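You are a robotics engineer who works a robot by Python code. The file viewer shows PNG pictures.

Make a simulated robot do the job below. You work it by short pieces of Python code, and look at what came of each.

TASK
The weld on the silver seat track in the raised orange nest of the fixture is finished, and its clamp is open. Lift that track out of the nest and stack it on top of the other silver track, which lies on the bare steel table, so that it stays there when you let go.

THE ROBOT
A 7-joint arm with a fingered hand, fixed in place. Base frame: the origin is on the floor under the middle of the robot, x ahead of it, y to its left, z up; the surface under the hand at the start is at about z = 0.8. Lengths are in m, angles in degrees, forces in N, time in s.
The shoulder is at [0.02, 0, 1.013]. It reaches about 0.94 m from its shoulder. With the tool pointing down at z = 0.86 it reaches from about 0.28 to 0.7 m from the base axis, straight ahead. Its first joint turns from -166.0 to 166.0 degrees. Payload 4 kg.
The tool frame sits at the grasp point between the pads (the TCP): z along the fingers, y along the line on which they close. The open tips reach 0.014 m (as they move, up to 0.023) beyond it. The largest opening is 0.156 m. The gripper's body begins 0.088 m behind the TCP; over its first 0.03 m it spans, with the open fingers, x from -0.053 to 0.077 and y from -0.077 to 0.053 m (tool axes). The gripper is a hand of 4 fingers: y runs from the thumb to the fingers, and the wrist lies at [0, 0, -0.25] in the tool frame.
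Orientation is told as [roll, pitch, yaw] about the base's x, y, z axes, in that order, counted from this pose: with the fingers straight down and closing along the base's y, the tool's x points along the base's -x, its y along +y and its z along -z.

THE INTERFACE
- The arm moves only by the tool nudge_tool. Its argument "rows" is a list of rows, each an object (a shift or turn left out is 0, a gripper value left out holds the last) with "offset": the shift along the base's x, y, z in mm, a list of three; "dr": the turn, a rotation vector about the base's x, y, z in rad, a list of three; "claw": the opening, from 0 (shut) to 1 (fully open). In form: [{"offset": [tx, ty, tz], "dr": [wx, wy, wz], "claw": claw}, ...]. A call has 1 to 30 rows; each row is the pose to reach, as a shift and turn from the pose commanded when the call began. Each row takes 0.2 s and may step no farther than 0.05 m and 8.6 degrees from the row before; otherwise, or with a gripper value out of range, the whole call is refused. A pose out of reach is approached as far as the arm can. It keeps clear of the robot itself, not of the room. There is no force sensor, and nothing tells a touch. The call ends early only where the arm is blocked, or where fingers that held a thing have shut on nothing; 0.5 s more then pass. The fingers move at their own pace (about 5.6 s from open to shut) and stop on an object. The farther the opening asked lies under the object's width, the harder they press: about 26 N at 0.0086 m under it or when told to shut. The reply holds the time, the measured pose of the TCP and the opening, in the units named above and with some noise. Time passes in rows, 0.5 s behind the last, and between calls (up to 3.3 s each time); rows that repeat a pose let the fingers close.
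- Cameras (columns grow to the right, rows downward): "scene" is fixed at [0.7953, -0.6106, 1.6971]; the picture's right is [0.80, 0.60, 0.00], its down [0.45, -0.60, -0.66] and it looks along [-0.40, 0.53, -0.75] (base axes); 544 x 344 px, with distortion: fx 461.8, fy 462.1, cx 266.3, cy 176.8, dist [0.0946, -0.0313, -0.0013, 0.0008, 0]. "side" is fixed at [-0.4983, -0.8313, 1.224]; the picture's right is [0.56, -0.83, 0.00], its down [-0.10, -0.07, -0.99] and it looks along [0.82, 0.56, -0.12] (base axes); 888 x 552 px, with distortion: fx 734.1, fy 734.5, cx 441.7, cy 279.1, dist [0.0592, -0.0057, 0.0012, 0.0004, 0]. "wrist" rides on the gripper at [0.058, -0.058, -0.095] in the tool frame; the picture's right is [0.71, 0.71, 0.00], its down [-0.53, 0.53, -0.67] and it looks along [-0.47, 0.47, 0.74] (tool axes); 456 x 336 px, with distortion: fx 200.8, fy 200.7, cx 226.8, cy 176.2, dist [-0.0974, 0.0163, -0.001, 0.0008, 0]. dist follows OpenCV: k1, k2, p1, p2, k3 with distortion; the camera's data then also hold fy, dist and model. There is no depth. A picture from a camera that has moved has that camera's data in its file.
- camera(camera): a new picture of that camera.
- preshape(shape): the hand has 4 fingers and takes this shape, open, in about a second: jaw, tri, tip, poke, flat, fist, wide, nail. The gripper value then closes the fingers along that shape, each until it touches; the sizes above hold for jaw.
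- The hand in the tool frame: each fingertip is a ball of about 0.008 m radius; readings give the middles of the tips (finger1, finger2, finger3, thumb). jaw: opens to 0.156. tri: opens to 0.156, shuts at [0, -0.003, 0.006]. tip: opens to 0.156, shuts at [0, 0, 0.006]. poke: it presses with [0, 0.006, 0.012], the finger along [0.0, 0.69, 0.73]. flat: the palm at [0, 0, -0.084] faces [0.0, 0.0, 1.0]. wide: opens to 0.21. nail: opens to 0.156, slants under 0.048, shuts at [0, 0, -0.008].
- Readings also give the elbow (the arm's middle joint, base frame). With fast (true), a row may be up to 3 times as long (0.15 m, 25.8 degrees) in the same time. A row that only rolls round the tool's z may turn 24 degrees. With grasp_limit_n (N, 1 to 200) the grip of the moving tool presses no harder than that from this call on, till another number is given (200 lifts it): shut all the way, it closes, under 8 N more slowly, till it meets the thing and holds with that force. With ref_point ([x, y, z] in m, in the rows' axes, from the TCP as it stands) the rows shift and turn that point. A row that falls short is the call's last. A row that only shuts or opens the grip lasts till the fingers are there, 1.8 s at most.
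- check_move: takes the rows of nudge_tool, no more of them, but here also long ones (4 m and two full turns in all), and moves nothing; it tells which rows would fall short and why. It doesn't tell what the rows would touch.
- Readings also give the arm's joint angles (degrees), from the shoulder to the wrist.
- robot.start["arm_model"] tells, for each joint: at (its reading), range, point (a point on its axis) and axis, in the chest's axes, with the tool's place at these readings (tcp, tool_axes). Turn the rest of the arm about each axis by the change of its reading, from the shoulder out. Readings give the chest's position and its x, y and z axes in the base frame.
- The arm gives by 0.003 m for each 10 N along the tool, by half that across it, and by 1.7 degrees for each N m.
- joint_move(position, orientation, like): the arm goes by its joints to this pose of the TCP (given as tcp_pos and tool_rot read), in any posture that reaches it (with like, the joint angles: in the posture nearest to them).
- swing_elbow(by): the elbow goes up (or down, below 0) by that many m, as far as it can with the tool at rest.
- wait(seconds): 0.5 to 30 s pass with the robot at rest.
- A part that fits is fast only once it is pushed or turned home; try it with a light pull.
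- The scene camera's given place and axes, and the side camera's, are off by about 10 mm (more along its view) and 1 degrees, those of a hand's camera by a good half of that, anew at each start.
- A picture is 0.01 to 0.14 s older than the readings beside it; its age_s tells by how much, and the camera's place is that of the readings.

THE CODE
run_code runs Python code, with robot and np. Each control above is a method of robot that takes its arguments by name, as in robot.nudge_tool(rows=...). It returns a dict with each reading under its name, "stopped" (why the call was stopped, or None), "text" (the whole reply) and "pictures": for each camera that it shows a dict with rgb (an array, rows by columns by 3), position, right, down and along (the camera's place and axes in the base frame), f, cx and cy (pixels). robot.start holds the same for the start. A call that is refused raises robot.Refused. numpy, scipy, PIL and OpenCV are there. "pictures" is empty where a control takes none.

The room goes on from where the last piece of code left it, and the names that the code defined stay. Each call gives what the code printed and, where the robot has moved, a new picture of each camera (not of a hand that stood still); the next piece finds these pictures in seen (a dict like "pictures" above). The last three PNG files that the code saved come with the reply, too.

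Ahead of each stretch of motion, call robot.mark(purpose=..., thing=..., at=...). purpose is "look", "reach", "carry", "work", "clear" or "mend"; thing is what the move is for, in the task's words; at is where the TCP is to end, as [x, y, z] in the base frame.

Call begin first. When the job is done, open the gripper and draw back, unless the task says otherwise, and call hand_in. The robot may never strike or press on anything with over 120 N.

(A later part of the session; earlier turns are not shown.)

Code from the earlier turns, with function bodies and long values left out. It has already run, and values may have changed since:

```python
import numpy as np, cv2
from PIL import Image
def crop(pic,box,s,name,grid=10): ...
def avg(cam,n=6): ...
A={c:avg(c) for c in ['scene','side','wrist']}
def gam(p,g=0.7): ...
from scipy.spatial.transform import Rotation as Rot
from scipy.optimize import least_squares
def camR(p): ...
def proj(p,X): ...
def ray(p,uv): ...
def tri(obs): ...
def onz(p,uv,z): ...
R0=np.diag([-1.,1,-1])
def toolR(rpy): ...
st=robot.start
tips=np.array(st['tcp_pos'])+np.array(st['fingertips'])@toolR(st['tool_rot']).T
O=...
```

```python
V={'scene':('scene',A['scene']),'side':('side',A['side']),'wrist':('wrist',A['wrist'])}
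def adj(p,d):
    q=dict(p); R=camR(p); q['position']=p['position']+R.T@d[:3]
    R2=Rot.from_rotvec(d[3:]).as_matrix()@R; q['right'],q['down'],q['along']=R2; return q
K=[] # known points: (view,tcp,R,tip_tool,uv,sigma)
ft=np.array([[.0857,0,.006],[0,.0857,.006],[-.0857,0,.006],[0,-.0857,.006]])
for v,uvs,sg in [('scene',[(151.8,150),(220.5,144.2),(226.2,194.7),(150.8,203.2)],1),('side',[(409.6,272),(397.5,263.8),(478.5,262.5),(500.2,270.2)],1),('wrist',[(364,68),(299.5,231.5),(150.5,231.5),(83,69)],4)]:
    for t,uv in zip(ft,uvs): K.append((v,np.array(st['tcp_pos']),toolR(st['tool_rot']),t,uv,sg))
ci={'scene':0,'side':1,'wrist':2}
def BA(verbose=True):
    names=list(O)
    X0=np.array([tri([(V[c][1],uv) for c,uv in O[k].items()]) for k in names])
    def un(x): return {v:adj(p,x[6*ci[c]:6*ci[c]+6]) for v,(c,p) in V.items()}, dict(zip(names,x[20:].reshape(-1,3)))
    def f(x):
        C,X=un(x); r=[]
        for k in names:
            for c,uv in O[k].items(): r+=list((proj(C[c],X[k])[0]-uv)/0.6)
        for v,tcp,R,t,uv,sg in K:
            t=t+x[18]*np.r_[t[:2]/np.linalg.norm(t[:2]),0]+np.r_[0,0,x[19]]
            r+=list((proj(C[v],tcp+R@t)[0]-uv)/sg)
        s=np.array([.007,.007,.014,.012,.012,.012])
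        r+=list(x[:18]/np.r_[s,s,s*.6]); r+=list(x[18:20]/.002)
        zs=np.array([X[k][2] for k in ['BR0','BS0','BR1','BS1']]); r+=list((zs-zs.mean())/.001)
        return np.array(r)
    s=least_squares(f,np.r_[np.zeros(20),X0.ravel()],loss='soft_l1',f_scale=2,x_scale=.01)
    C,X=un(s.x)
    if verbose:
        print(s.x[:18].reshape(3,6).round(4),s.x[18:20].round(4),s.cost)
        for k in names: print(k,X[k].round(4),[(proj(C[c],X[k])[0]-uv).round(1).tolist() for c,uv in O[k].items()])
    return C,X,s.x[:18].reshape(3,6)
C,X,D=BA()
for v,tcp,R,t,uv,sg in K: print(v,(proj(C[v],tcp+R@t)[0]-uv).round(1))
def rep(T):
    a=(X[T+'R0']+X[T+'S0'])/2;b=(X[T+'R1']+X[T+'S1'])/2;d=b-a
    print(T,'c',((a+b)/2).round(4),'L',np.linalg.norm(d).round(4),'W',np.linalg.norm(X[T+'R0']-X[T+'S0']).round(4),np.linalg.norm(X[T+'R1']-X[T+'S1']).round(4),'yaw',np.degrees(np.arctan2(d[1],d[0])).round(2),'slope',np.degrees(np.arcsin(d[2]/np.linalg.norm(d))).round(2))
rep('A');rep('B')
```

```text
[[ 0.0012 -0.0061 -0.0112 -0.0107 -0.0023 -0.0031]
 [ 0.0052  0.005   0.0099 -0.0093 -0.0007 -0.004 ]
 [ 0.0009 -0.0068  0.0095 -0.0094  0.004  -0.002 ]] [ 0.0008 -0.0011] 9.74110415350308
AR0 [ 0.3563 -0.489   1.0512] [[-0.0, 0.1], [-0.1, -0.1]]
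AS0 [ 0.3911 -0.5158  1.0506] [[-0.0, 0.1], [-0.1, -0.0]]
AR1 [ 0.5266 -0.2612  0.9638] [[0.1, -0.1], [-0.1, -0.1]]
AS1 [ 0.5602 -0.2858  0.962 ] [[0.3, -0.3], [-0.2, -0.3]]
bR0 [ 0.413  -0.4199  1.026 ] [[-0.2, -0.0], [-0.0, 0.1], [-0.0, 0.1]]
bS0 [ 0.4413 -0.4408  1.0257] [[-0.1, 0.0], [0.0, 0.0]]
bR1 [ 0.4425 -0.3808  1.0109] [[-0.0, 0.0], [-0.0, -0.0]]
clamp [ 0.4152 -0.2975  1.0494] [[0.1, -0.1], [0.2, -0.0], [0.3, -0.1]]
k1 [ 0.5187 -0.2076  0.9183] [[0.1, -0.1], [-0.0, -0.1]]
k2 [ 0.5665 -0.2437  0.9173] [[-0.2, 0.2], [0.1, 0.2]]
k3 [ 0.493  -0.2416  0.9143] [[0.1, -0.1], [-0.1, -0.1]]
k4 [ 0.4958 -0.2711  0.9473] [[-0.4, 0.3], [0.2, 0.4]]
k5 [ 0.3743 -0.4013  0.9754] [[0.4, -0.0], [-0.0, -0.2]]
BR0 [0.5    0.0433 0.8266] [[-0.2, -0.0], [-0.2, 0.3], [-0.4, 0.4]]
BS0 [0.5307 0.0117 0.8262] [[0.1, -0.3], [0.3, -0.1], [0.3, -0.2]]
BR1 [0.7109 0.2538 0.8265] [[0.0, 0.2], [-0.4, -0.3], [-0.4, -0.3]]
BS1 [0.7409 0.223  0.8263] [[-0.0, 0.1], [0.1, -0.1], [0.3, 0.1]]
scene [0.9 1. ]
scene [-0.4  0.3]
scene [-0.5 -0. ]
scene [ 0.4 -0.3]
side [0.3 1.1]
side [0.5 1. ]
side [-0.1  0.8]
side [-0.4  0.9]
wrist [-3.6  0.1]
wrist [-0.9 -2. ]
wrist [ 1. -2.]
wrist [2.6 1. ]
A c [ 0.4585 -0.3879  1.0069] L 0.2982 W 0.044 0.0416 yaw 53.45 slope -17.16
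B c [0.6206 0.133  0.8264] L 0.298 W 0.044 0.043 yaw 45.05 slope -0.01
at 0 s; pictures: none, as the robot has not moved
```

```python
def frame(T):
    a=(X[T+'R0']+X[T+'S0'])/2;b=(X[T+'R1']+X[T+'S1'])/2;u=(b-a)/np.linalg.norm(b-a)
    v=np.cross([0,0,1],u);v/=np.linalg.norm(v);n=np.cross(u,v)
    return (a+b)/2,np.c_[u,v,n]
cA,FA=frame('A');cB,FB=frame('B')
def T3(name,c,F,**o):
    P_=tri([(C[k],uv) for k,uv in o.items()]);print(name,P_.round(3),'local',((P_-c)@F).round(4),[(proj(C[k],P_)[0]-uv).round(1).tolist() for k,uv in o.items()]);return P_
def onplane(p,uv,c,F,ax,val):
    d=ray(p,uv)@F;o=(p['position']-c)@F;return (o+d*(val-o[ax])/d[ax]).round(4)
for k in ['AR0','AS0','AR1','AS1','bR0','bS0','bR1','clamp','k1','k2','k4','k5']: print(k,((X[k]-cA)@FA).round(4))
T3('hinge',cA,FA,scene=(195,269.5),wrist=(141,85))
T3('cyl top corner',cA,FA,scene=(164.5,251.5),wrist=(172,36.5),side=(498.5,364))
T3('black block corner',cA,FA,scene=(173,253.5),wrist=(163.5,47))
print('bottom S0',onplane(C['scene'],(87.7,320.2),cA,FA,1,-.022),'bottom R0',onplane(C['side'],(603.9,353.3),cA,FA,0,-.149))
print('postS0',onplane(C['scene'],(129.5,313.5),cA,FA,1,-.024),onplane(C['scene'],(141.5,312.5),cA,FA,1,-.024))
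print('postS1',onplane(C['scene'],(240.5,300),cA,FA,1,-.024),onplane(C['scene'],(249,299.5),cA,FA,1,-.024))
print('postR0',onplane(C['side'],(566.5,353),cA,FA,1,.031),onplane(C['side'],(573,351),cA,FA,1,.031))
print('B')
T3('clampcyl1',cB,FB,scene=(406,238),wrist=(180,263),side=(461,307.5))
T3('torch tip',cB,FB,scene=(330,221),wrist=(256,184),side=(371,421))
T3('clamp2 tip',cB,FB,scene=(456.5,216.5),wrist=(224,273),side=(391,340))
for uv in [(369,201.7),(388,200),(374,216),(393,214.3)]: print('plate',onplane(C['scene'],uv,cB,FB,2,.002))
print('B bottom',onplane(C['side'],(353.1,426.6),cB,FB,0,-.149))
# tool: u lies along the tool's (-1,1,0)/sqrt2
def toolfor(F):
    u,v,n=F.T; return np.c_[(-u+v)/2**.5,(u+v)/2**.5,-n]
RA,RB=toolfor(FA),toolfor(FB)
def rpy(R): return Rot.from_matrix(R@R0.T).as_euler('xyz',degrees=True)
print(np.linalg.det(RA),rpy(RA),rpy(RB))
cmdP=np.array(st['tcp_pos']);cmdR=toolR([0,0,0])
def row(p,R,claw=None):
    r=dict(offset=((p-cmdP)*1000).tolist(),dr=Rot.from_matrix(R@cmdR.T).as_rotvec().tolist())
    if claw is not None: r['claw']=float(claw)
    return r
nA=FA[:,2]
gA=cA-0.005*nA; gB=cB+np.r_[0,0,.023]
print(robot.check_move(rows=[row(gA+.09*nA,RA),row(gA,RA),row(gA+.12*nA,RA),row(np.r_[.55,-.05,1.14],RB),row(gB+[0,0,.1],RB),row(gB,RB)])['text'])
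```

```text
AR0 [-0.1488  0.022   0.0004]
AS0 [-0.1494 -0.022  -0.0004]
AR1 [0.1487 0.0208 0.0008]
AS1 [ 0.1495 -0.0208 -0.0008]
bR0 [-0.0561  0.0175  0.0027]
bS0 [-0.056  -0.0176  0.0024]
bR1 [-0.0048  0.0171  0.0027]
clamp [0.0322 0.0887 0.0544]
k1 [ 0.1988  0.059  -0.0313]
k2 [ 0.1986 -0.0008 -0.0324]
k4 [ 0.1285  0.0397 -0.0227]
k5 [-0.0489  0.0597 -0.048 ]
hinge [ 0.427 -0.336  0.968] local [ 0.0335  0.0567 -0.0301] [[-0.1, 0.1], [0.1, 0.2]]
cyl top corner [ 0.361 -0.342  0.989] local [-0.0149  0.1061 -0.0237] [[0.3, -4.2], [-8.1, 0.3], [-0.7, 4.4]]
black block corner [ 0.373 -0.338  0.974] local [-0.0003  0.0986 -0.0349] [[-0.5, 0.2], [0.4, 1.0]]
bottom S0 [-0.1489 -0.022  -0.0197] bottom R0 [-0.149   0.0214 -0.0228]
postS0 [-0.0891 -0.024  -0.0123] [-0.0708 -0.024  -0.014 ]
postS1 [ 0.0965 -0.024  -0.0135] [ 0.1129 -0.024  -0.0153]
postR0 [-0.073  0.031 -0.014] [-0.091   0.031  -0.0133]
B
clampcyl1 [ 0.706 -0.065  1.004] local [-0.0797 -0.2004  0.1771] [[-0.1, -1.4], [1.0, 0.7], [2.3, 1.3]]
torch tip [0.518 0.014 0.814] local [-0.1569 -0.0112 -0.0126] [[-0.3, 0.1], [0.1, 0.5], [0.2, 0.4]]
clamp2 tip [0.755 0.133 0.925] local [ 0.0949 -0.0955  0.0982] [[4.2, -8.1], [2.0, -8.6], [7.7, -5.3]]
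plate [-0.0524  0.0227  0.002 ]
plate [-0.0053  0.0214  0.002 ]
plate [-0.0535 -0.0214  0.002 ]
plate [-0.0076 -0.0226  0.002 ]
B bottom [-0.149   0.0211 -0.0226]
1.0 [-12.31456296  12.03958202   7.14938602] [-0.0088174   0.00881739  0.0483877 ]
every row is in reach
fingertips at the last pose, as now bent (base frame): [[0.535, 0.134, 0.844], [0.62, 0.22, 0.844], [0.707, 0.134, 0.844], [0.621, 0.048, 0.844]]
at 0 s; pictures: scene, wrist, side
```

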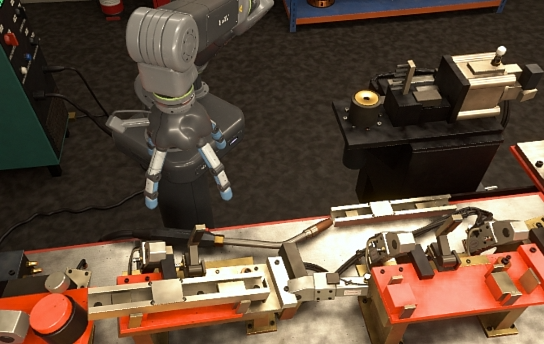

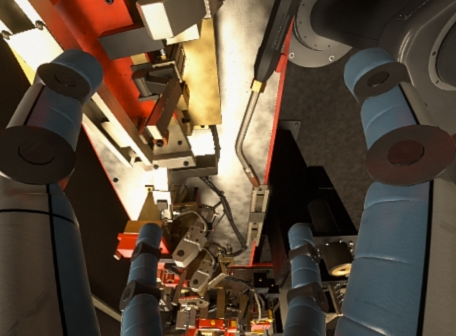

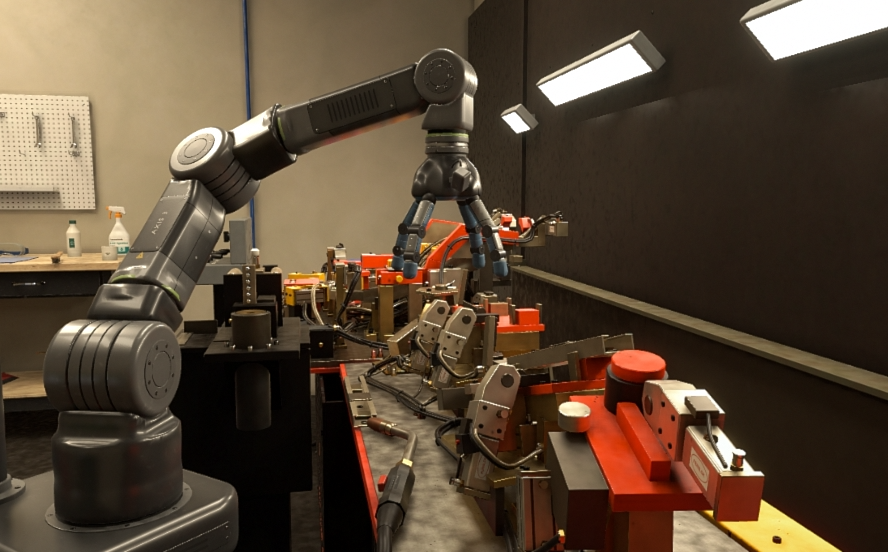

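```python
from math import comb
def bez(ctrl,m=400):
    ctrl=np.array(ctrl);n=len(ctrl)-1;t=np.linspace(0,1,m)[:,None]
    return sum(comb(n,i)*t**i*(1-t)**(n-i)*ctrl[i] for i in range(n+1))
def ease(N):
    t=np.arange(1,N+1)/N; return 0.25*t+0.75*(3*t*t-2*t**3)
def along(path,fr):
    s=np.r_[0,np.cumsum(np.linalg.norm(np.diff(path,axis=0),axis=1))];s/=s[-1]
    return np.c_[[np.interp(fr,s,path[:,i]) for i in range(3)]].T
def slerp(Ra,Rb,f): return Rot.from_rotvec(f*Rot.from_matrix(Rb@Ra.T).as_rotvec()).as_matrix()@Ra
def go(poses,**kw):
    global cmdP,cmdR,last
    last=robot.nudge_tool(rows=[row(*p) for p in poses],**kw)
    cmdP,cmdR=np.array(poses[-1][0]),poses[-1][1]
    print(last['text'],'\nstopped:',last['stopped'],'\ncmd',cmdP.round(4),rpy(cmdR).round(1)); return last
pre=cA+0.06*nA
N=12; fr=ease(N)
pts=along(bez([cmdP,cA+.13*nA+.03*FA[:,1],cA+.125*nA,pre]),fr)
poses=[(p,slerp(cmdR,RA,min(1,f/0.85)),max(0.61,1-0.39*(i+1)/11)) for i,(p,f) in enumerate(zip(pts,fr))]
for p,R,c in poses:
    t=ft.copy();t[:,:2]*=(0.008+.078*c)/.0857
    print(((p-cA)@FA).round(3),np.linalg.norm(p+t@R.T-X['clamp'],axis=1).min().round(3))
robot.mark(purpose='reach',thing='silver seat track in the orange nest',at=gA.tolist())
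r=go(poses)
```

```text
[0.008 0.148 0.129] 0.087
[0.008 0.136 0.129] 0.086
[0.007 0.12  0.129] 0.088
[0.005 0.101 0.129] 0.093
[0.004 0.079 0.128] 0.089
[0.003 0.057 0.126] 0.077
[0.001 0.035 0.121] 0.068
[0.    0.016 0.111] 0.061
[0.    0.005 0.095] 0.055
[0.    0.001 0.079] 0.051
[0.    0.    0.067] 0.05
[0.   0.   0.06] 0.05
t: 3.1
tcp_pos: [0.4687, -0.3734, 1.0646]
tool_rot: [-12.4, 11.8, 7.2]
width: 0.0958
shape: jaw
fingertips: [[0.0546, -0.0001, 0.006], [0.0, 0.0549, 0.005], [-0.0551, 0.0003, 0.0057], [-0.0004, -0.0567, 0.0069]]
joint angles: [1.2, 58.6, -87.9, 52.6, -133.0, -100.1, 20.4]
elbow: [0.2994, -0.0457, 1.1802]
joints allow a turn about the tool's z of: [160.0, -200.0]
chest position: [-0.0, -0.0003, 1.0135]
chest axes: [[1.0, 0.0, 0.0], [0.0, 1.0, 0.0], [0.0, 0.0, 1.0]] 
stopped: None 
cmd [ 0.4691 -0.3737  1.0642] [-12.3  12.    7.1]
at 3 s; pictures: scene, wrist, side
```

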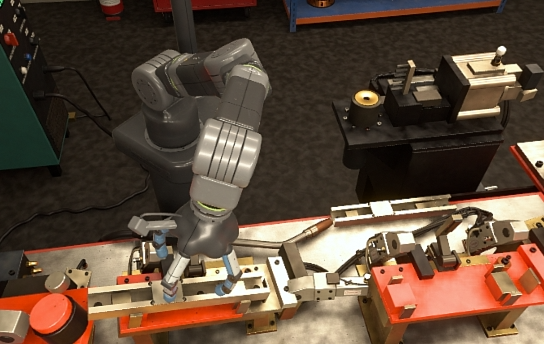

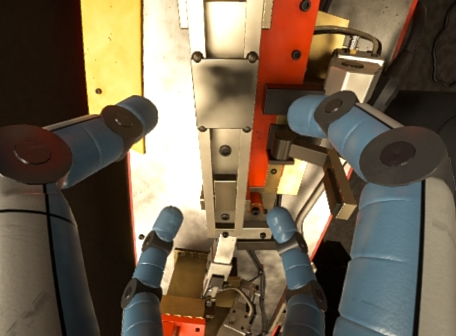

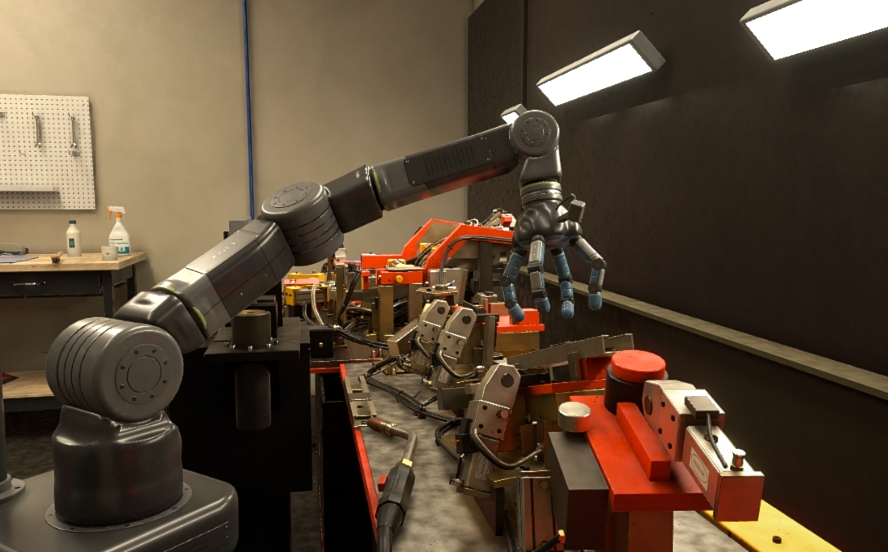

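```python
A1={c:avg(c) for c in ['scene','side','wrist']}
w=adj(A1['wrist'],D[2])
for k in ['bR0','bS0','bR1','AR1','AS1','k1','k2','k3','k4','k5','clamp']: print(k,proj(w,X[k]).round(1))
crop(gam(A1['wrist'],.8),(110,30,340,150),6,'a.png')
crop(gam(A1['wrist'],.9),(140,140,370,270),6,'b.png')
crop(gam(A1['side']),(480,250,640,370),8,'c.png',5)
tp=np.array(last['tcp_pos'])+np.array(last['fingertips'])@toolR(last['tool_rot']).T
print(proj(C['side'],tp).round(1),proj(C['scene'],tp).round(1),proj(w,tp).round(1))
```

```text
bR0 [[254.6  55.7]]
bS0 [[199.2  55.9]]
bR1 [[248.9 127.9]]
AR1 [[243.3 234.2]]
AS1 [[211.5 233.4]]
k1 [[264.4 233.9]]
k2 [[227.  233.2]]
k3 [[266.6 210.2]]
k4 [[257.4 210.3]]
k5 [[296.6  54.9]]
clamp [[347.7 209.1]]
[[543.  306.3]
 [519.5 314. ]
 [566.5 311.5]
 [594.2 303.7]] [[162.7 252.7]
 [209.2 248.7]
 [219.3 288.8]
 [169.  295.9]] [[306.7 116.2]
 [280.4 216.5]
 [175.2 216.1]
 [144.8 113.8]]
at 3 s; pictures: a.png, b.png, c.png
```

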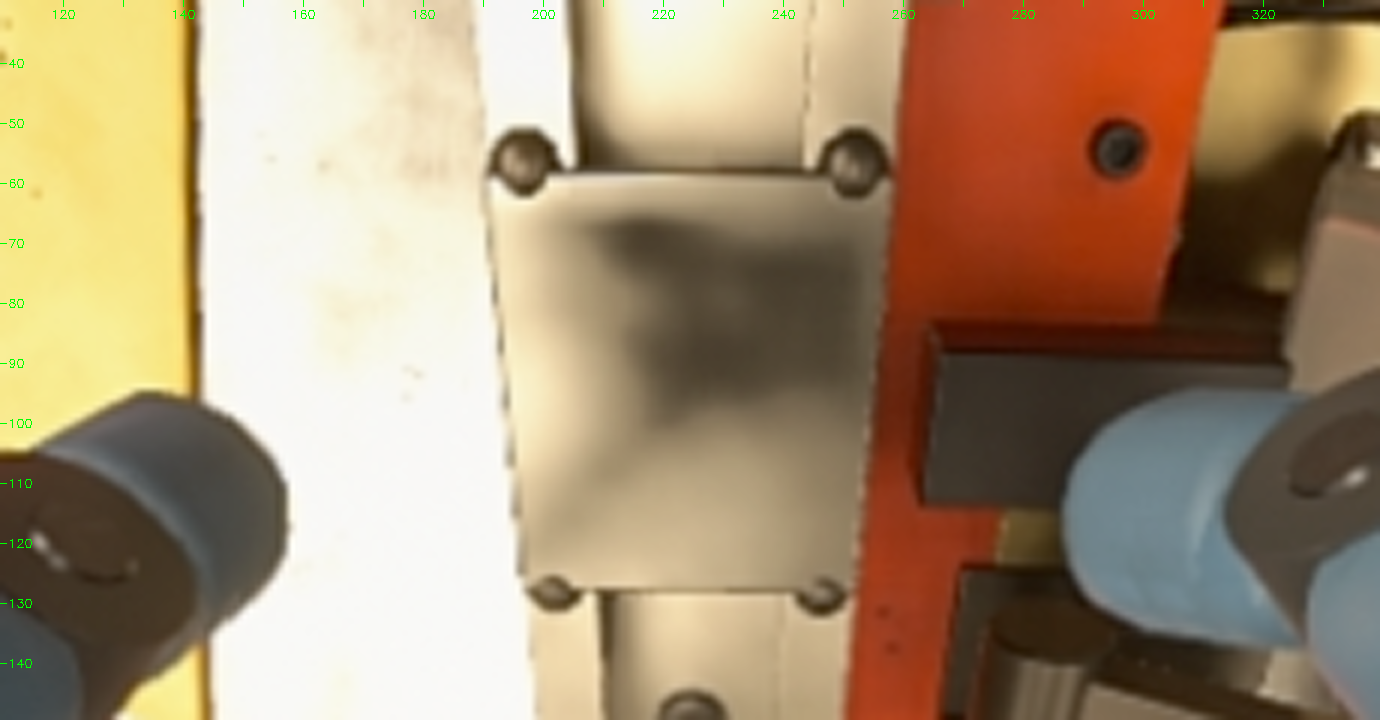

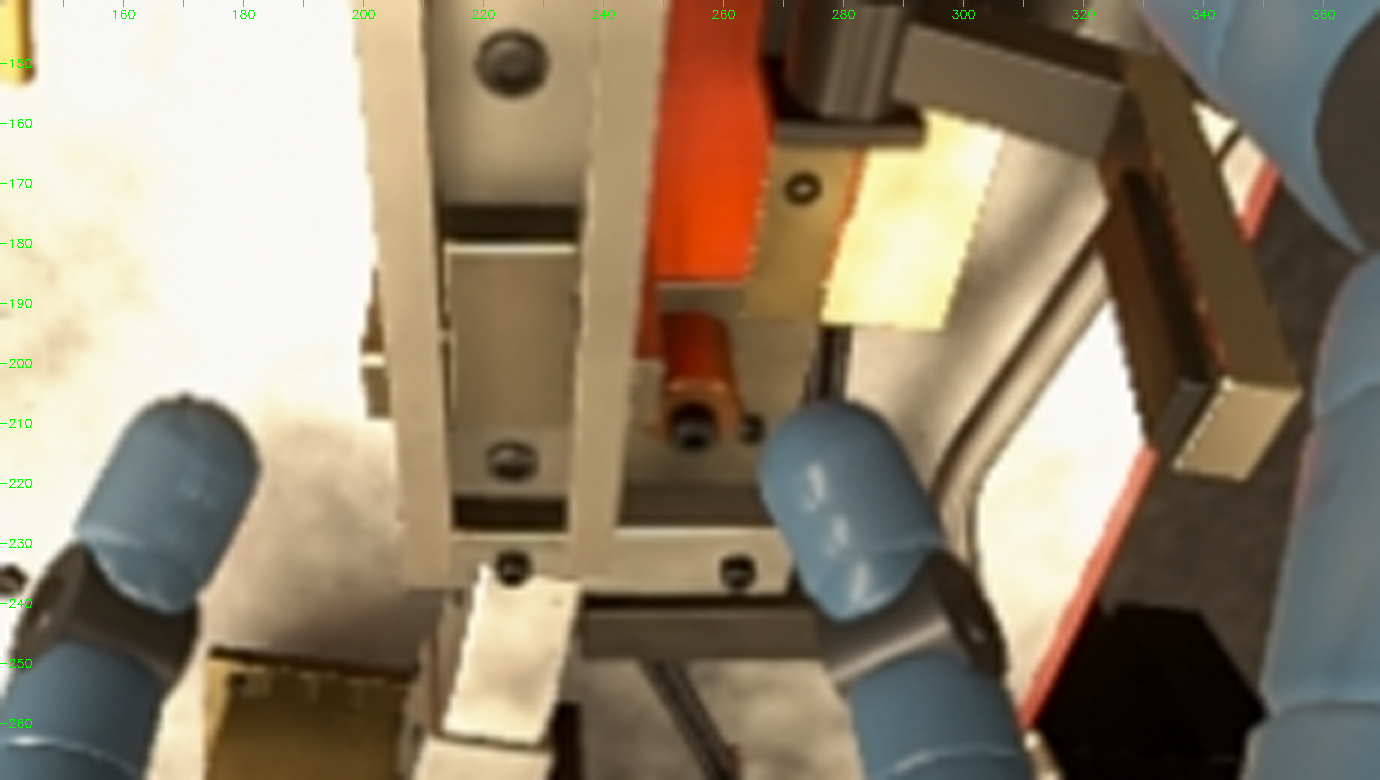

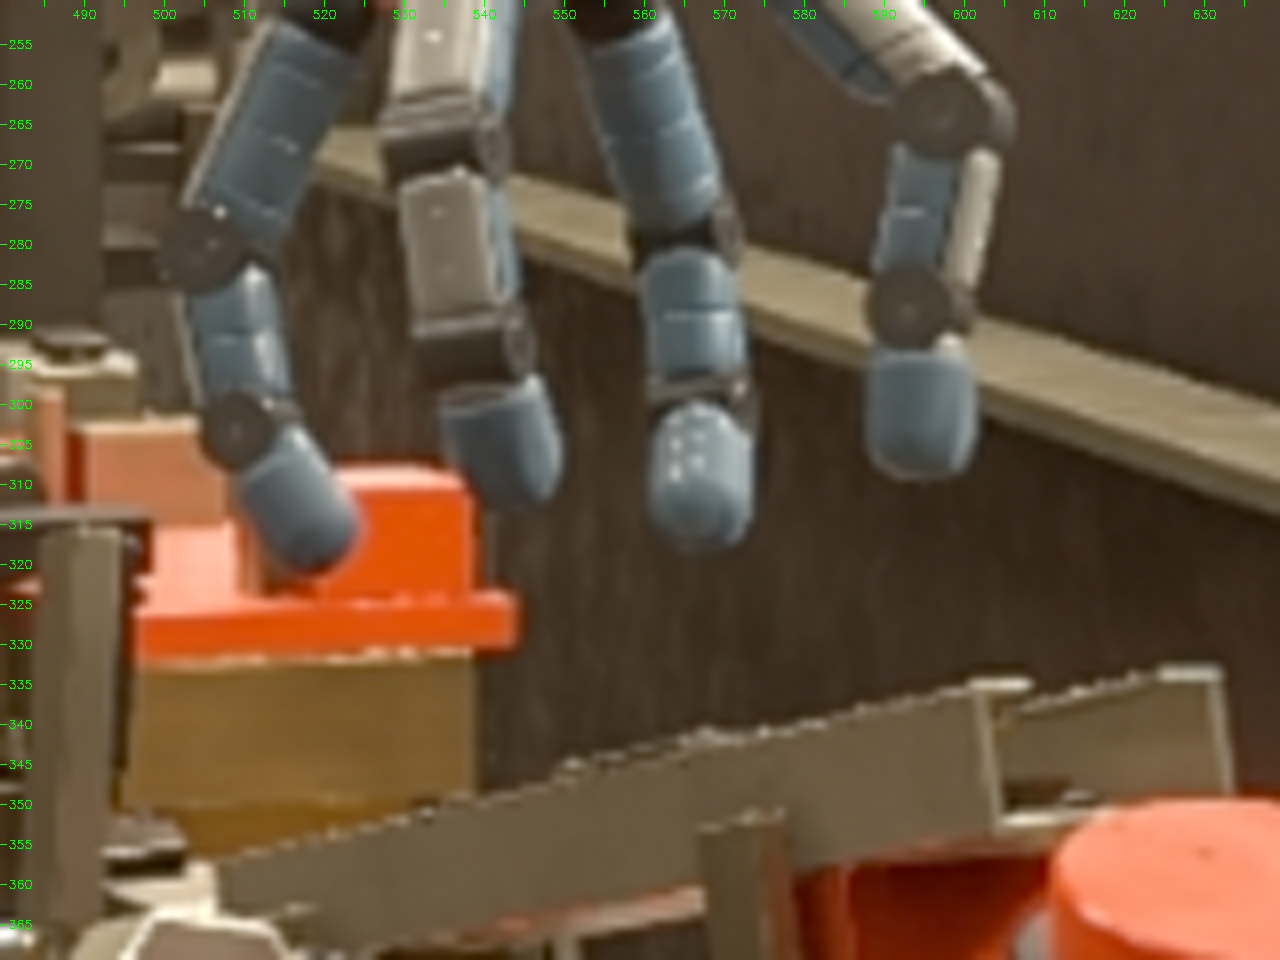

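```python
V['w1']=('wrist',A1['wrist'])
for k,uv in dict(bS0=(196.8,56.5),bR0=(252,56.7),bR1=(246.3,128.8),k5=(295.7,54.3),k1=(262.5,234.8),k2=(224.8,234.2),k3=(264.5,211),k4=(255,211),clamp=(345.5,210.8)).items(): O[k]['w1']=uv
O['bS1']=dict(scene=(183.8,298.5),w1=(201.8,128.3))
ft1=np.array([[.055,0,.006],[0,.055,.006],[-.055,0,.006],[0,-.0563,.0065]])
for v,uvs,sg in [('side',[(543,307),(518.3,315),(566.8,312.3),(594.5,303.5)],1),('w1',[(305,115),(276.5,216.5),(171.5,216),(140,113.5)],2)]:
    for t,uv in zip(ft1,uvs): K.append((v,np.array(last['tcp_pos']),toolR(last['tool_rot']),t,uv,sg))
cA0,FA0=cA,FA
C,X,D=BA(); rep('A');rep('B')
cA,FA=frame('A');cB,FB=frame('B')
for k in ['AR0','AS0','AR1','AS1','bR0','bS0','bR1','bS1','clamp','k2']: print(k,((X[k]-cA)@FA).round(4))
print((cA-cA0)@FA0)
for uv in [(189,33),(260.5,33),(199.3,145),(249.8,145),(205.8,222),(243,222)]: print(onplane(C['w1'],uv,cA,FA,2,0))
```

```text
[[-0.0004 -0.0107 -0.0141 -0.0055 -0.0055 -0.0011]
 [ 0.0071  0.0061  0.0088 -0.0101  0.0014  0.0011]
 [ 0.0033 -0.0071  0.0091 -0.0072  0.0105  0.0065]] [ 0.001  -0.0006] 18.035823698011797
AR0 [ 0.3569 -0.4893  1.0517] [[-0.0, 0.1], [-0.1, -0.0]]
AS0 [ 0.3917 -0.5162  1.0513] [[-0.0, 0.1], [-0.0, -0.0]]
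AR1 [ 0.5281 -0.2606  0.9638] [[0.2, -0.2], [-0.1, -0.2]]
AS1 [ 0.5619 -0.2853  0.9625] [[0.4, -0.4], [-0.3, -0.5]]
bR0 [ 0.4138 -0.4201  1.0264] [[-0.2, -0.1], [0.1, 0.3], [-0.0, 0.1], [-0.0, -0.2]]
bS0 [ 0.4419 -0.4409  1.0267] [[-0.2, -0.3], [0.2, 0.1], [-0.2, -0.1]]
bR1 [ 0.4435 -0.3809  1.0112] [[0.0, 0.0], [0.1, 0.0], [0.0, 0.0]]
clamp [ 0.4155 -0.2968  1.0492] [[0.0, -0.2], [-0.0, -0.1], [0.0, 0.0], [-0.1, -0.0]]
k1 [ 0.5209 -0.207   0.9181] [[0.2, -0.0], [-0.3, 0.1], [0.2, -0.2]]
k2 [ 0.5689 -0.2434  0.918 ] [[0.1, 0.2], [-0.2, 0.4], [0.3, -0.2]]
k3 [ 0.4952 -0.2412  0.9138] [[0.3, 0.1], [-0.3, 0.0], [0.4, -0.1]]
k4 [ 0.4978 -0.2708  0.9467] [[-0.2, 0.6], [-0.0, 0.3], [0.3, 0.0]]
k5 [ 0.3747 -0.4018  0.9755] [[0.0, -0.2], [-0.1, -0.6], [-0.1, 0.6]]
BR0 [0.5021 0.0449 0.8247] [[-0.3, 0.0], [-0.2, 0.3], [-0.4, 0.5]]
BS0 [0.533  0.0134 0.8244] [[0.1, -0.2], [0.3, 0.0], [0.2, -0.1]]
BR1 [0.7141 0.2574 0.8244] [[-0.0, 0.2], [-0.4, -0.3], [-0.5, -0.3]]
BS1 [0.7443 0.2267 0.8243] [[-0.0, 0.1], [0.1, -0.1], [0.3, 0.0]]
bS1 [ 0.4715 -0.4019  1.0113] [[-0.0, 0.0], [0.0, 0.0]]
A c [ 0.4597 -0.3879  1.0074] L 0.2996 W 0.044 0.0419 yaw 53.39 slope -17.15
B c [0.6234 0.1356 0.8244] L 0.3002 W 0.0442 0.0431 yaw 45.17 slope -0.03
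AR0 [-0.1494  0.022   0.0003]
AS0 [-0.1501 -0.022  -0.0003]
AR1 [0.1494 0.0209 0.0006]
AS1 [ 0.1501 -0.0209 -0.0006]
bR0 [-0.0565  0.0177  0.0025]
bS0 [-0.0565 -0.0174  0.0028]
bR1 [-0.005   0.0171  0.0025]
bS1 [-0.0052 -0.0179  0.0025]
clamp [0.0323 0.0898 0.0538]
k2 [ 0.1994 -0.0015 -0.0319]
[ 0.00055902 -0.00086351  0.00066813]
[-0.0694 -0.0214  0.    ]
[-0.0693  0.0222  0.    ]
[ 0.012  -0.0217  0.    ]
[0.0116 0.0212 0.    ]
[ 0.1226 -0.024   0.    ]
[0.1215 0.0214 0.    ]
at 3 s; pictures: none, as the robot has not moved
```

```python
nA=FA[:,2];RA=toolfor(FA);gA=cA-0.007*nA
robot.mark(purpose='reach',thing='silver seat track in the orange nest',at=gA.tolist())
p0=cmdP.copy()
r=go([(p0+f*(gA-p0),RA) for f in ease(6)]+[(gA,RA,0.0)])
```

```text
t: 7.0
tcp_pos: [0.4598, -0.3891, 1.0011]
tool_rot: [-12.3, 11.9, 7.4]
width: 0.0578
shape: jaw
fingertips: [[0.0336, 0.0072, 0.0043], [0.0055, 0.0327, 0.0042], [-0.0302, -0.0057, 0.0036], [0.0001, -0.035, 0.0052]]
joint angles: [-2.0, 62.0, -86.5, 63.6, -131.9, -91.3, 17.0]
elbow: [0.3085, -0.0299, 1.1631]
joints allow a turn about the tool's z of: [160.0, -200.0]
chest position: [-0.0, -0.0004, 1.0135]
chest axes: [[1.0, 0.0, 0.0], [0.0, 1.0, 0.0001], [0.0, -0.0001, 1.0]] 
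stopped: None 
cmd [ 0.4584 -0.3895  1.0007] [-12.3  12.    7.1]
at 7 s; pictures: scene, wrist, side
```

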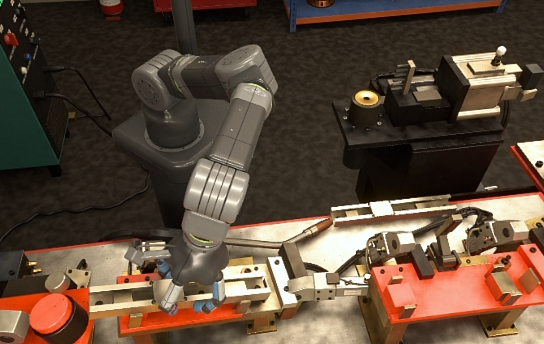

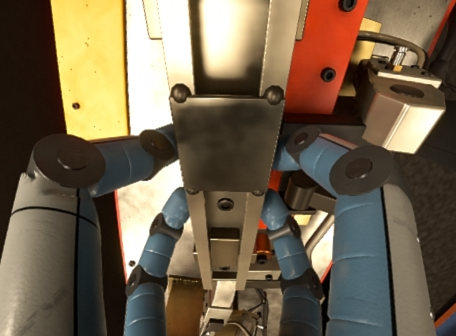

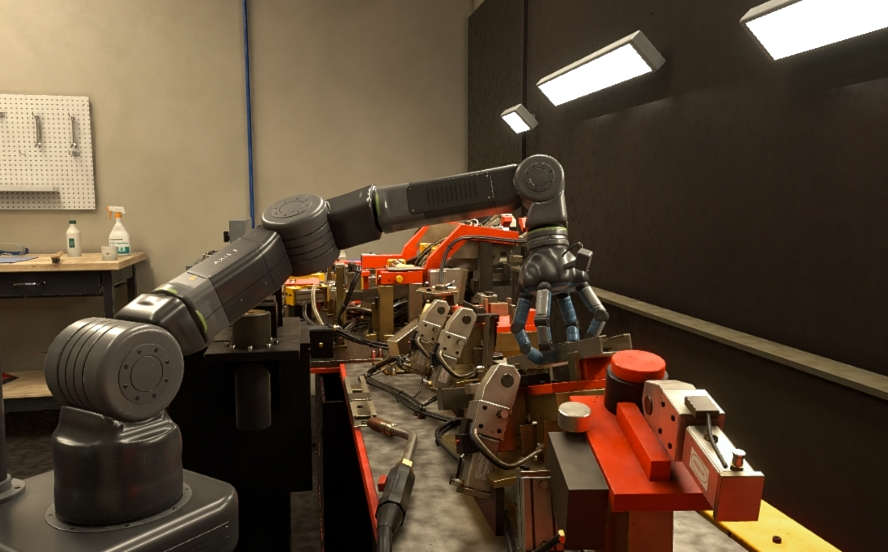

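```python
A2={c:avg(c,4) for c in ['scene','side','wrist']}
tp=np.array(last['tcp_pos'])+np.array(last['fingertips'])@toolR(last['tool_rot']).T
print(((tp-cA)@FA).round(4))
w=adj(A2['wrist'],D[2])
for k in ['bR0','bS0','bR1','bS1','AR1','AS1']: print(k,proj(w,X[k]).round(1))
crop(gam(A2['wrist'],.7),(110,60,350,310),4,'a.png')
crop(gam(A2['scene'],.9),(80,240,290,335),6,'b.png')
crop(gam(A2['side']),(480,280,640,390),8,'c.png',5)
```

```text
[[-0.0178  0.0279 -0.0107]
 [ 0.0201  0.0263 -0.0105]
 [ 0.0184 -0.0262 -0.0097]
 [-0.0237 -0.0256 -0.0114]]
bR0 [[270.1  90.3]]
bS0 [[174.   89.7]]
bR1 [[255.3 190. ]]
bS1 [[189.  188.8]]
AR1 [[243.9 288.8]]
AS1 [[205.2 287.2]]
at 7 s; pictures: a.png, b.png, c.png
```

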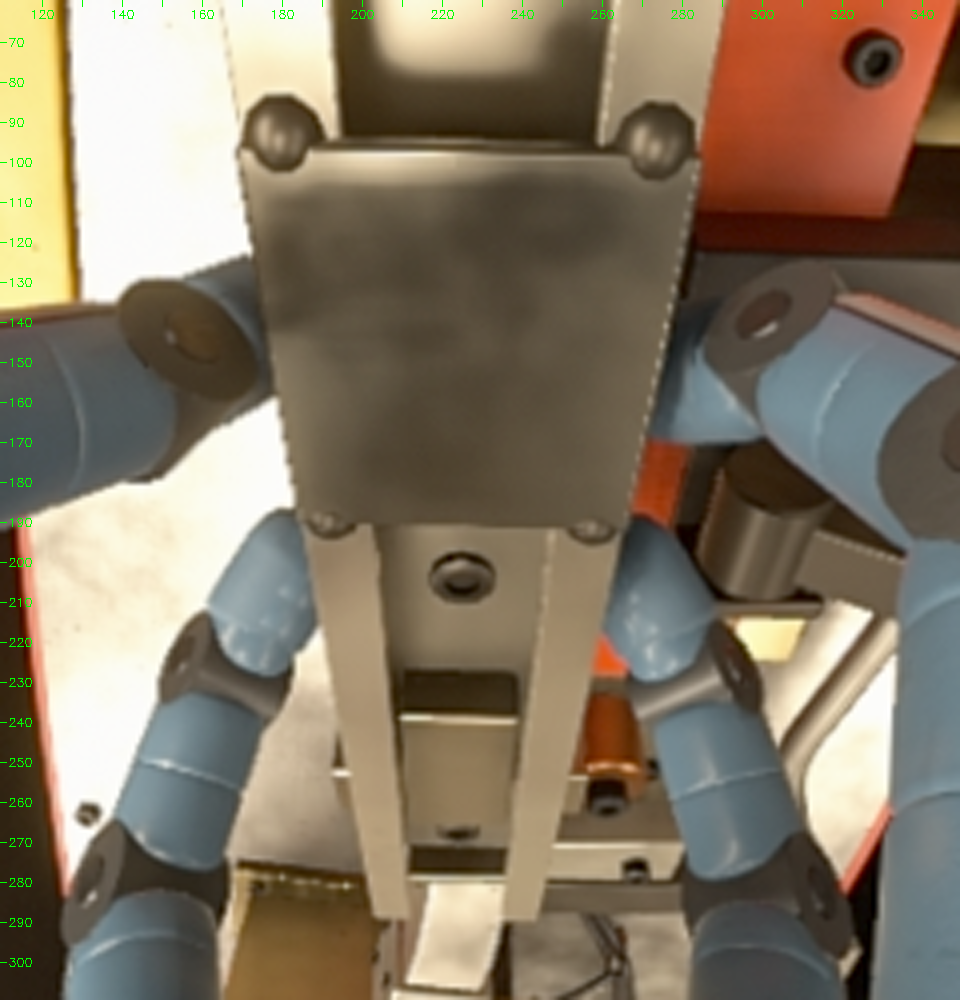

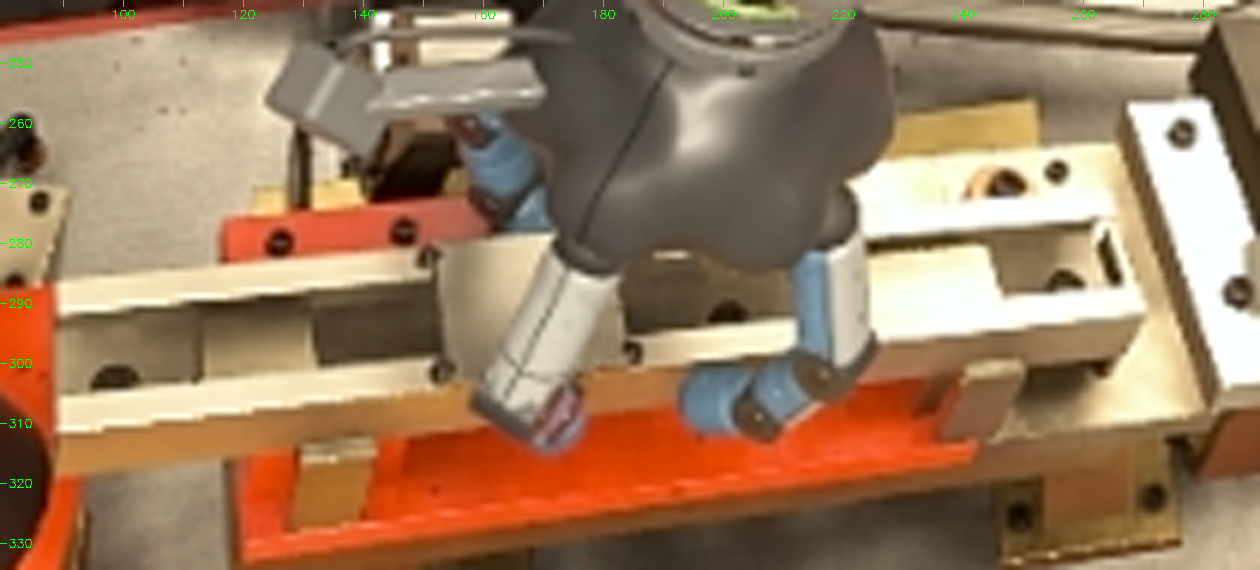

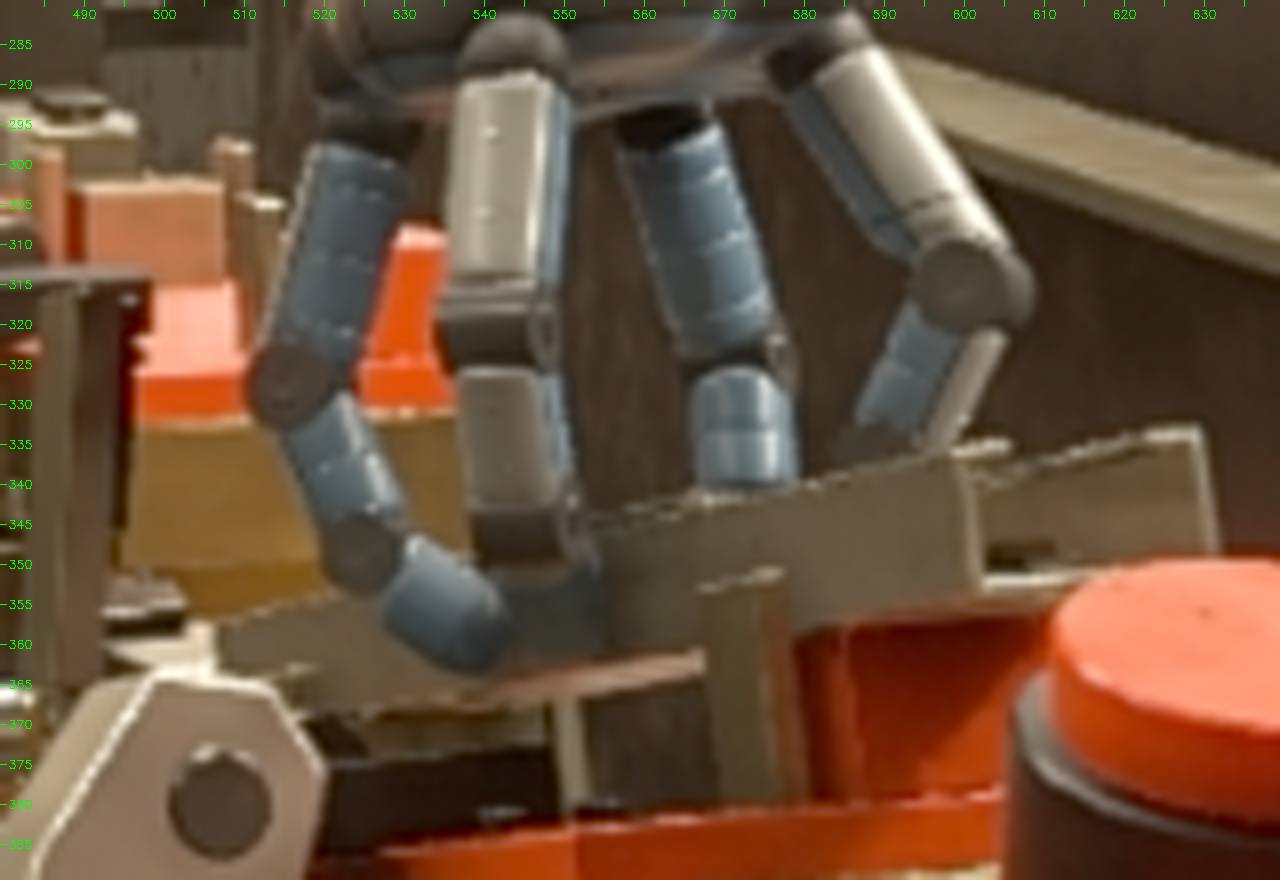

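```python
up=gA+0.085*nA
RB=toolfor(np.c_[[np.cos(np.radians(45.15)),np.sin(np.radians(45.15)),0],[-np.sin(np.radians(45.15)),np.cos(np.radians(45.15)),0],[0,0,1]])
gB=cB+[0,0,.019]
robot.mark(purpose='carry',thing='silver seat track',at=gB.tolist())
r=go([(gA+d*nA,RA) for d in [.003,.008,.015,.025,.04,.058,.075,.085]])
w=adj(robot.camera(camera='wrist')['pictures']['wrist'],D[2])
crop(gam(w,.7),(110,60,350,310),4,'a.png')
```

```text
t: 9.2
tcp_pos: [0.4736, -0.3696, 1.0834]
tool_rot: [-12.3, 11.9, 7.2]
width: 0.0578
shape: jaw
fingertips: [[0.0336, 0.0072, 0.0043], [0.0042, 0.0341, 0.0052], [-0.0314, -0.0043, 0.0032], [0.0001, -0.035, 0.0052]]
joint angles: [3.2, 57.7, -87.4, 47.7, -133.2, -103.1, 22.0]
elbow: [0.2952, -0.0512, 1.1861]
joints allow a turn about the tool's z of: [150.0, -200.0]
chest position: [0.0001, -0.0004, 1.0135]
chest axes: [[1.0, 0.0, -0.0001], [0.0, 1.0, 0.0001], [0.0001, -0.0001, 1.0]] 
stopped: None 
cmd [ 0.4734 -0.3694  1.0819] [-12.3  12.    7.1]
at 9 s; pictures: scene, wrist, side, a.png
```

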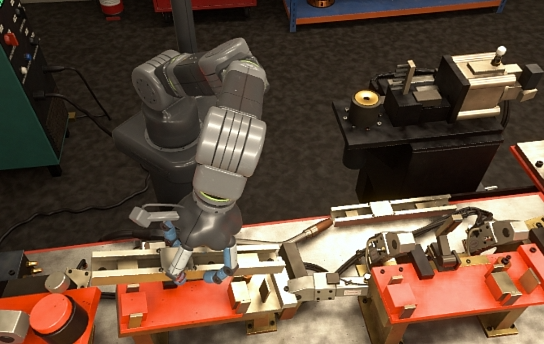

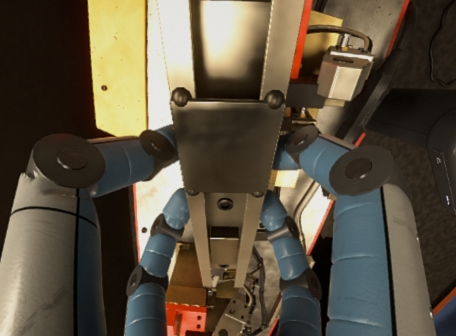

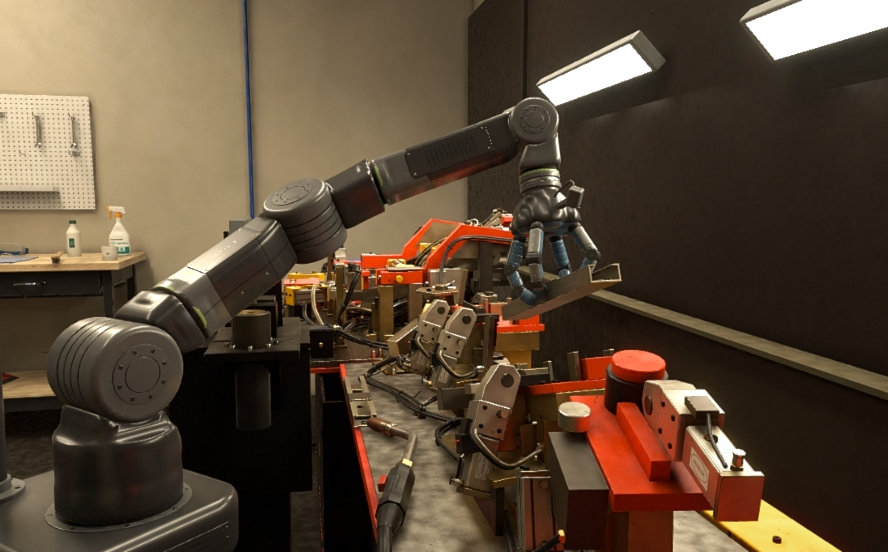

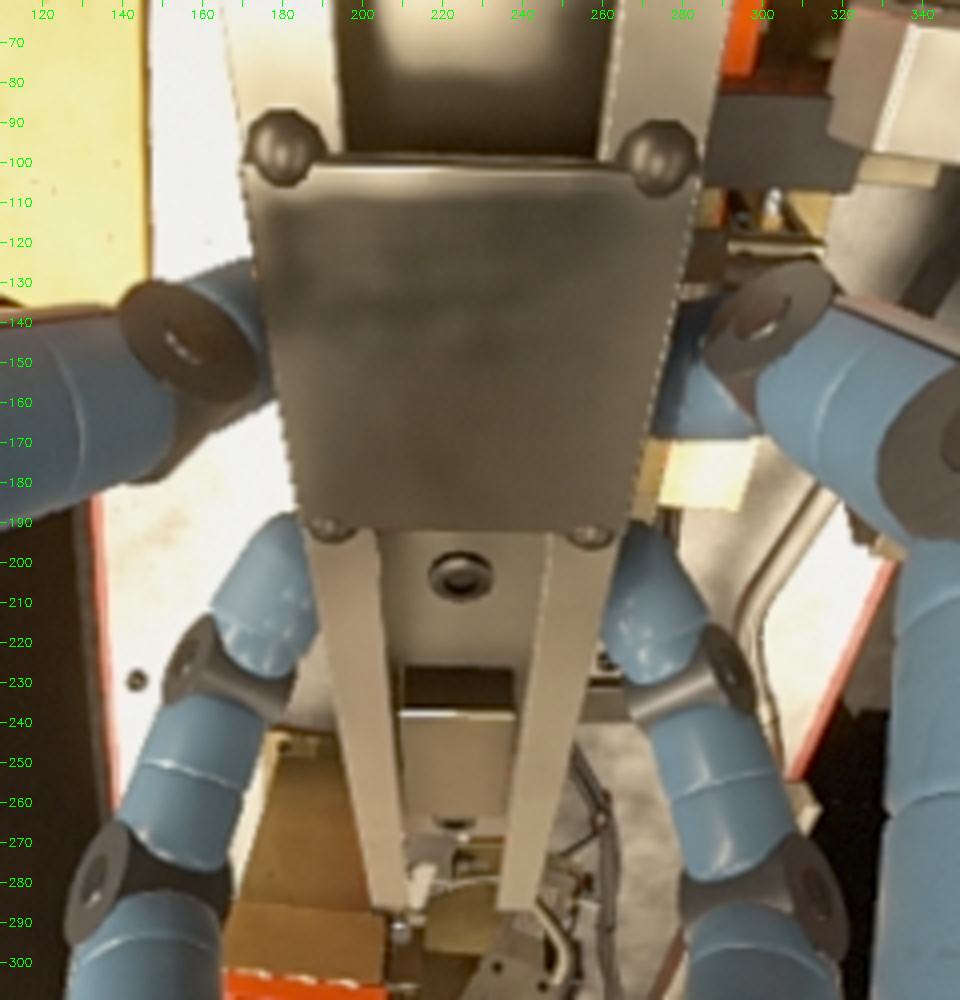

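```python
A3={c:avg(c,4) for c in ['scene','side','wrist']}
M=dict(bR0=(-.0565,.0175,.0026),bS0=(-.0565,-.0175,.0026),bR1=(-.005,.0175,.0026),bS1=(-.005,-.0175,.0026),R0=(-.15,.022,0),S0=(-.15,-.022,0),R1=(.15,.022,0),S1=(.15,-.022,0))
def fitpose(obs,c0,F0):
    def f(x):
        F=F0@Rot.from_rotvec(x[3:]).as_matrix();c=c0+F0@x[:3]
        return np.concatenate([proj(p,c+F@np.array(M[k]))[0]-uv for p,k,uv in obs])
    s=least_squares(f,np.zeros(6),x_scale=.01);x=s.x
    print('shift',x[:3].round(4),'rot',np.degrees(x[3:]).round(2),'res',s.fun.round(1))
    return c0+F0@x[:3],F0@Rot.from_rotvec(x[3:]).as_matrix()
FT=RA.T@FA  # nominal track axes in the tool frame
w=adj(A3['wrist'],D[2]);Rt=toolR(last['tool_rot']);pt=np.array(last['tcp_pos'])
ow=dict(bS0=(180.8,96.5),bR0=(274.5,99),bS1=(191.8,191),bR1=(256.8,192.7),S1=(202.3,286.7),R1=(242.8,286.7))
c,F=fitpose([(w,k,uv) for k,uv in ow.items()],pt,Rt@FT)
H=.024
def overlay(p,boxes,box,s,name,g=.8):
    im=crop(gam(p,g),box,s,name,5 if s>7 else 10)
    for c,F,col in boxes:
        for a in (-.15,.15):
            for b in (-.022,.022):
                for h in (0,-H):
                    q=(proj(p,c+F@[a,b,h])[0]-box[:2]+.5)*s
                    cv2.circle(im,tuple(int(x) for x in q),3,col,-1 if h==0 else 1)
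    Image.fromarray(im).save(name)
overlay(adj(A3['scene'],D[0]),[(c,F,(0,255,255))],(80,220,310,330),6,'a.png')
overlay(adj(A3['side'],D[1]),[(c,F,(0,255,255))],(480,240,640,340),8,'b.png')
crop(gam(A3['scene']),(300,30,544,300),4,'c.png')
```

```text
shift [0.0019 0.0026 0.0065] rot [-0.51  0.67 -1.57] res [-0.  -0.2 -0.5 -0.3  0.7  0.5  0.3  0.2  0.  -0.4 -0.6  0.2]
at 9 s; pictures: a.png, b.png, c.png
```

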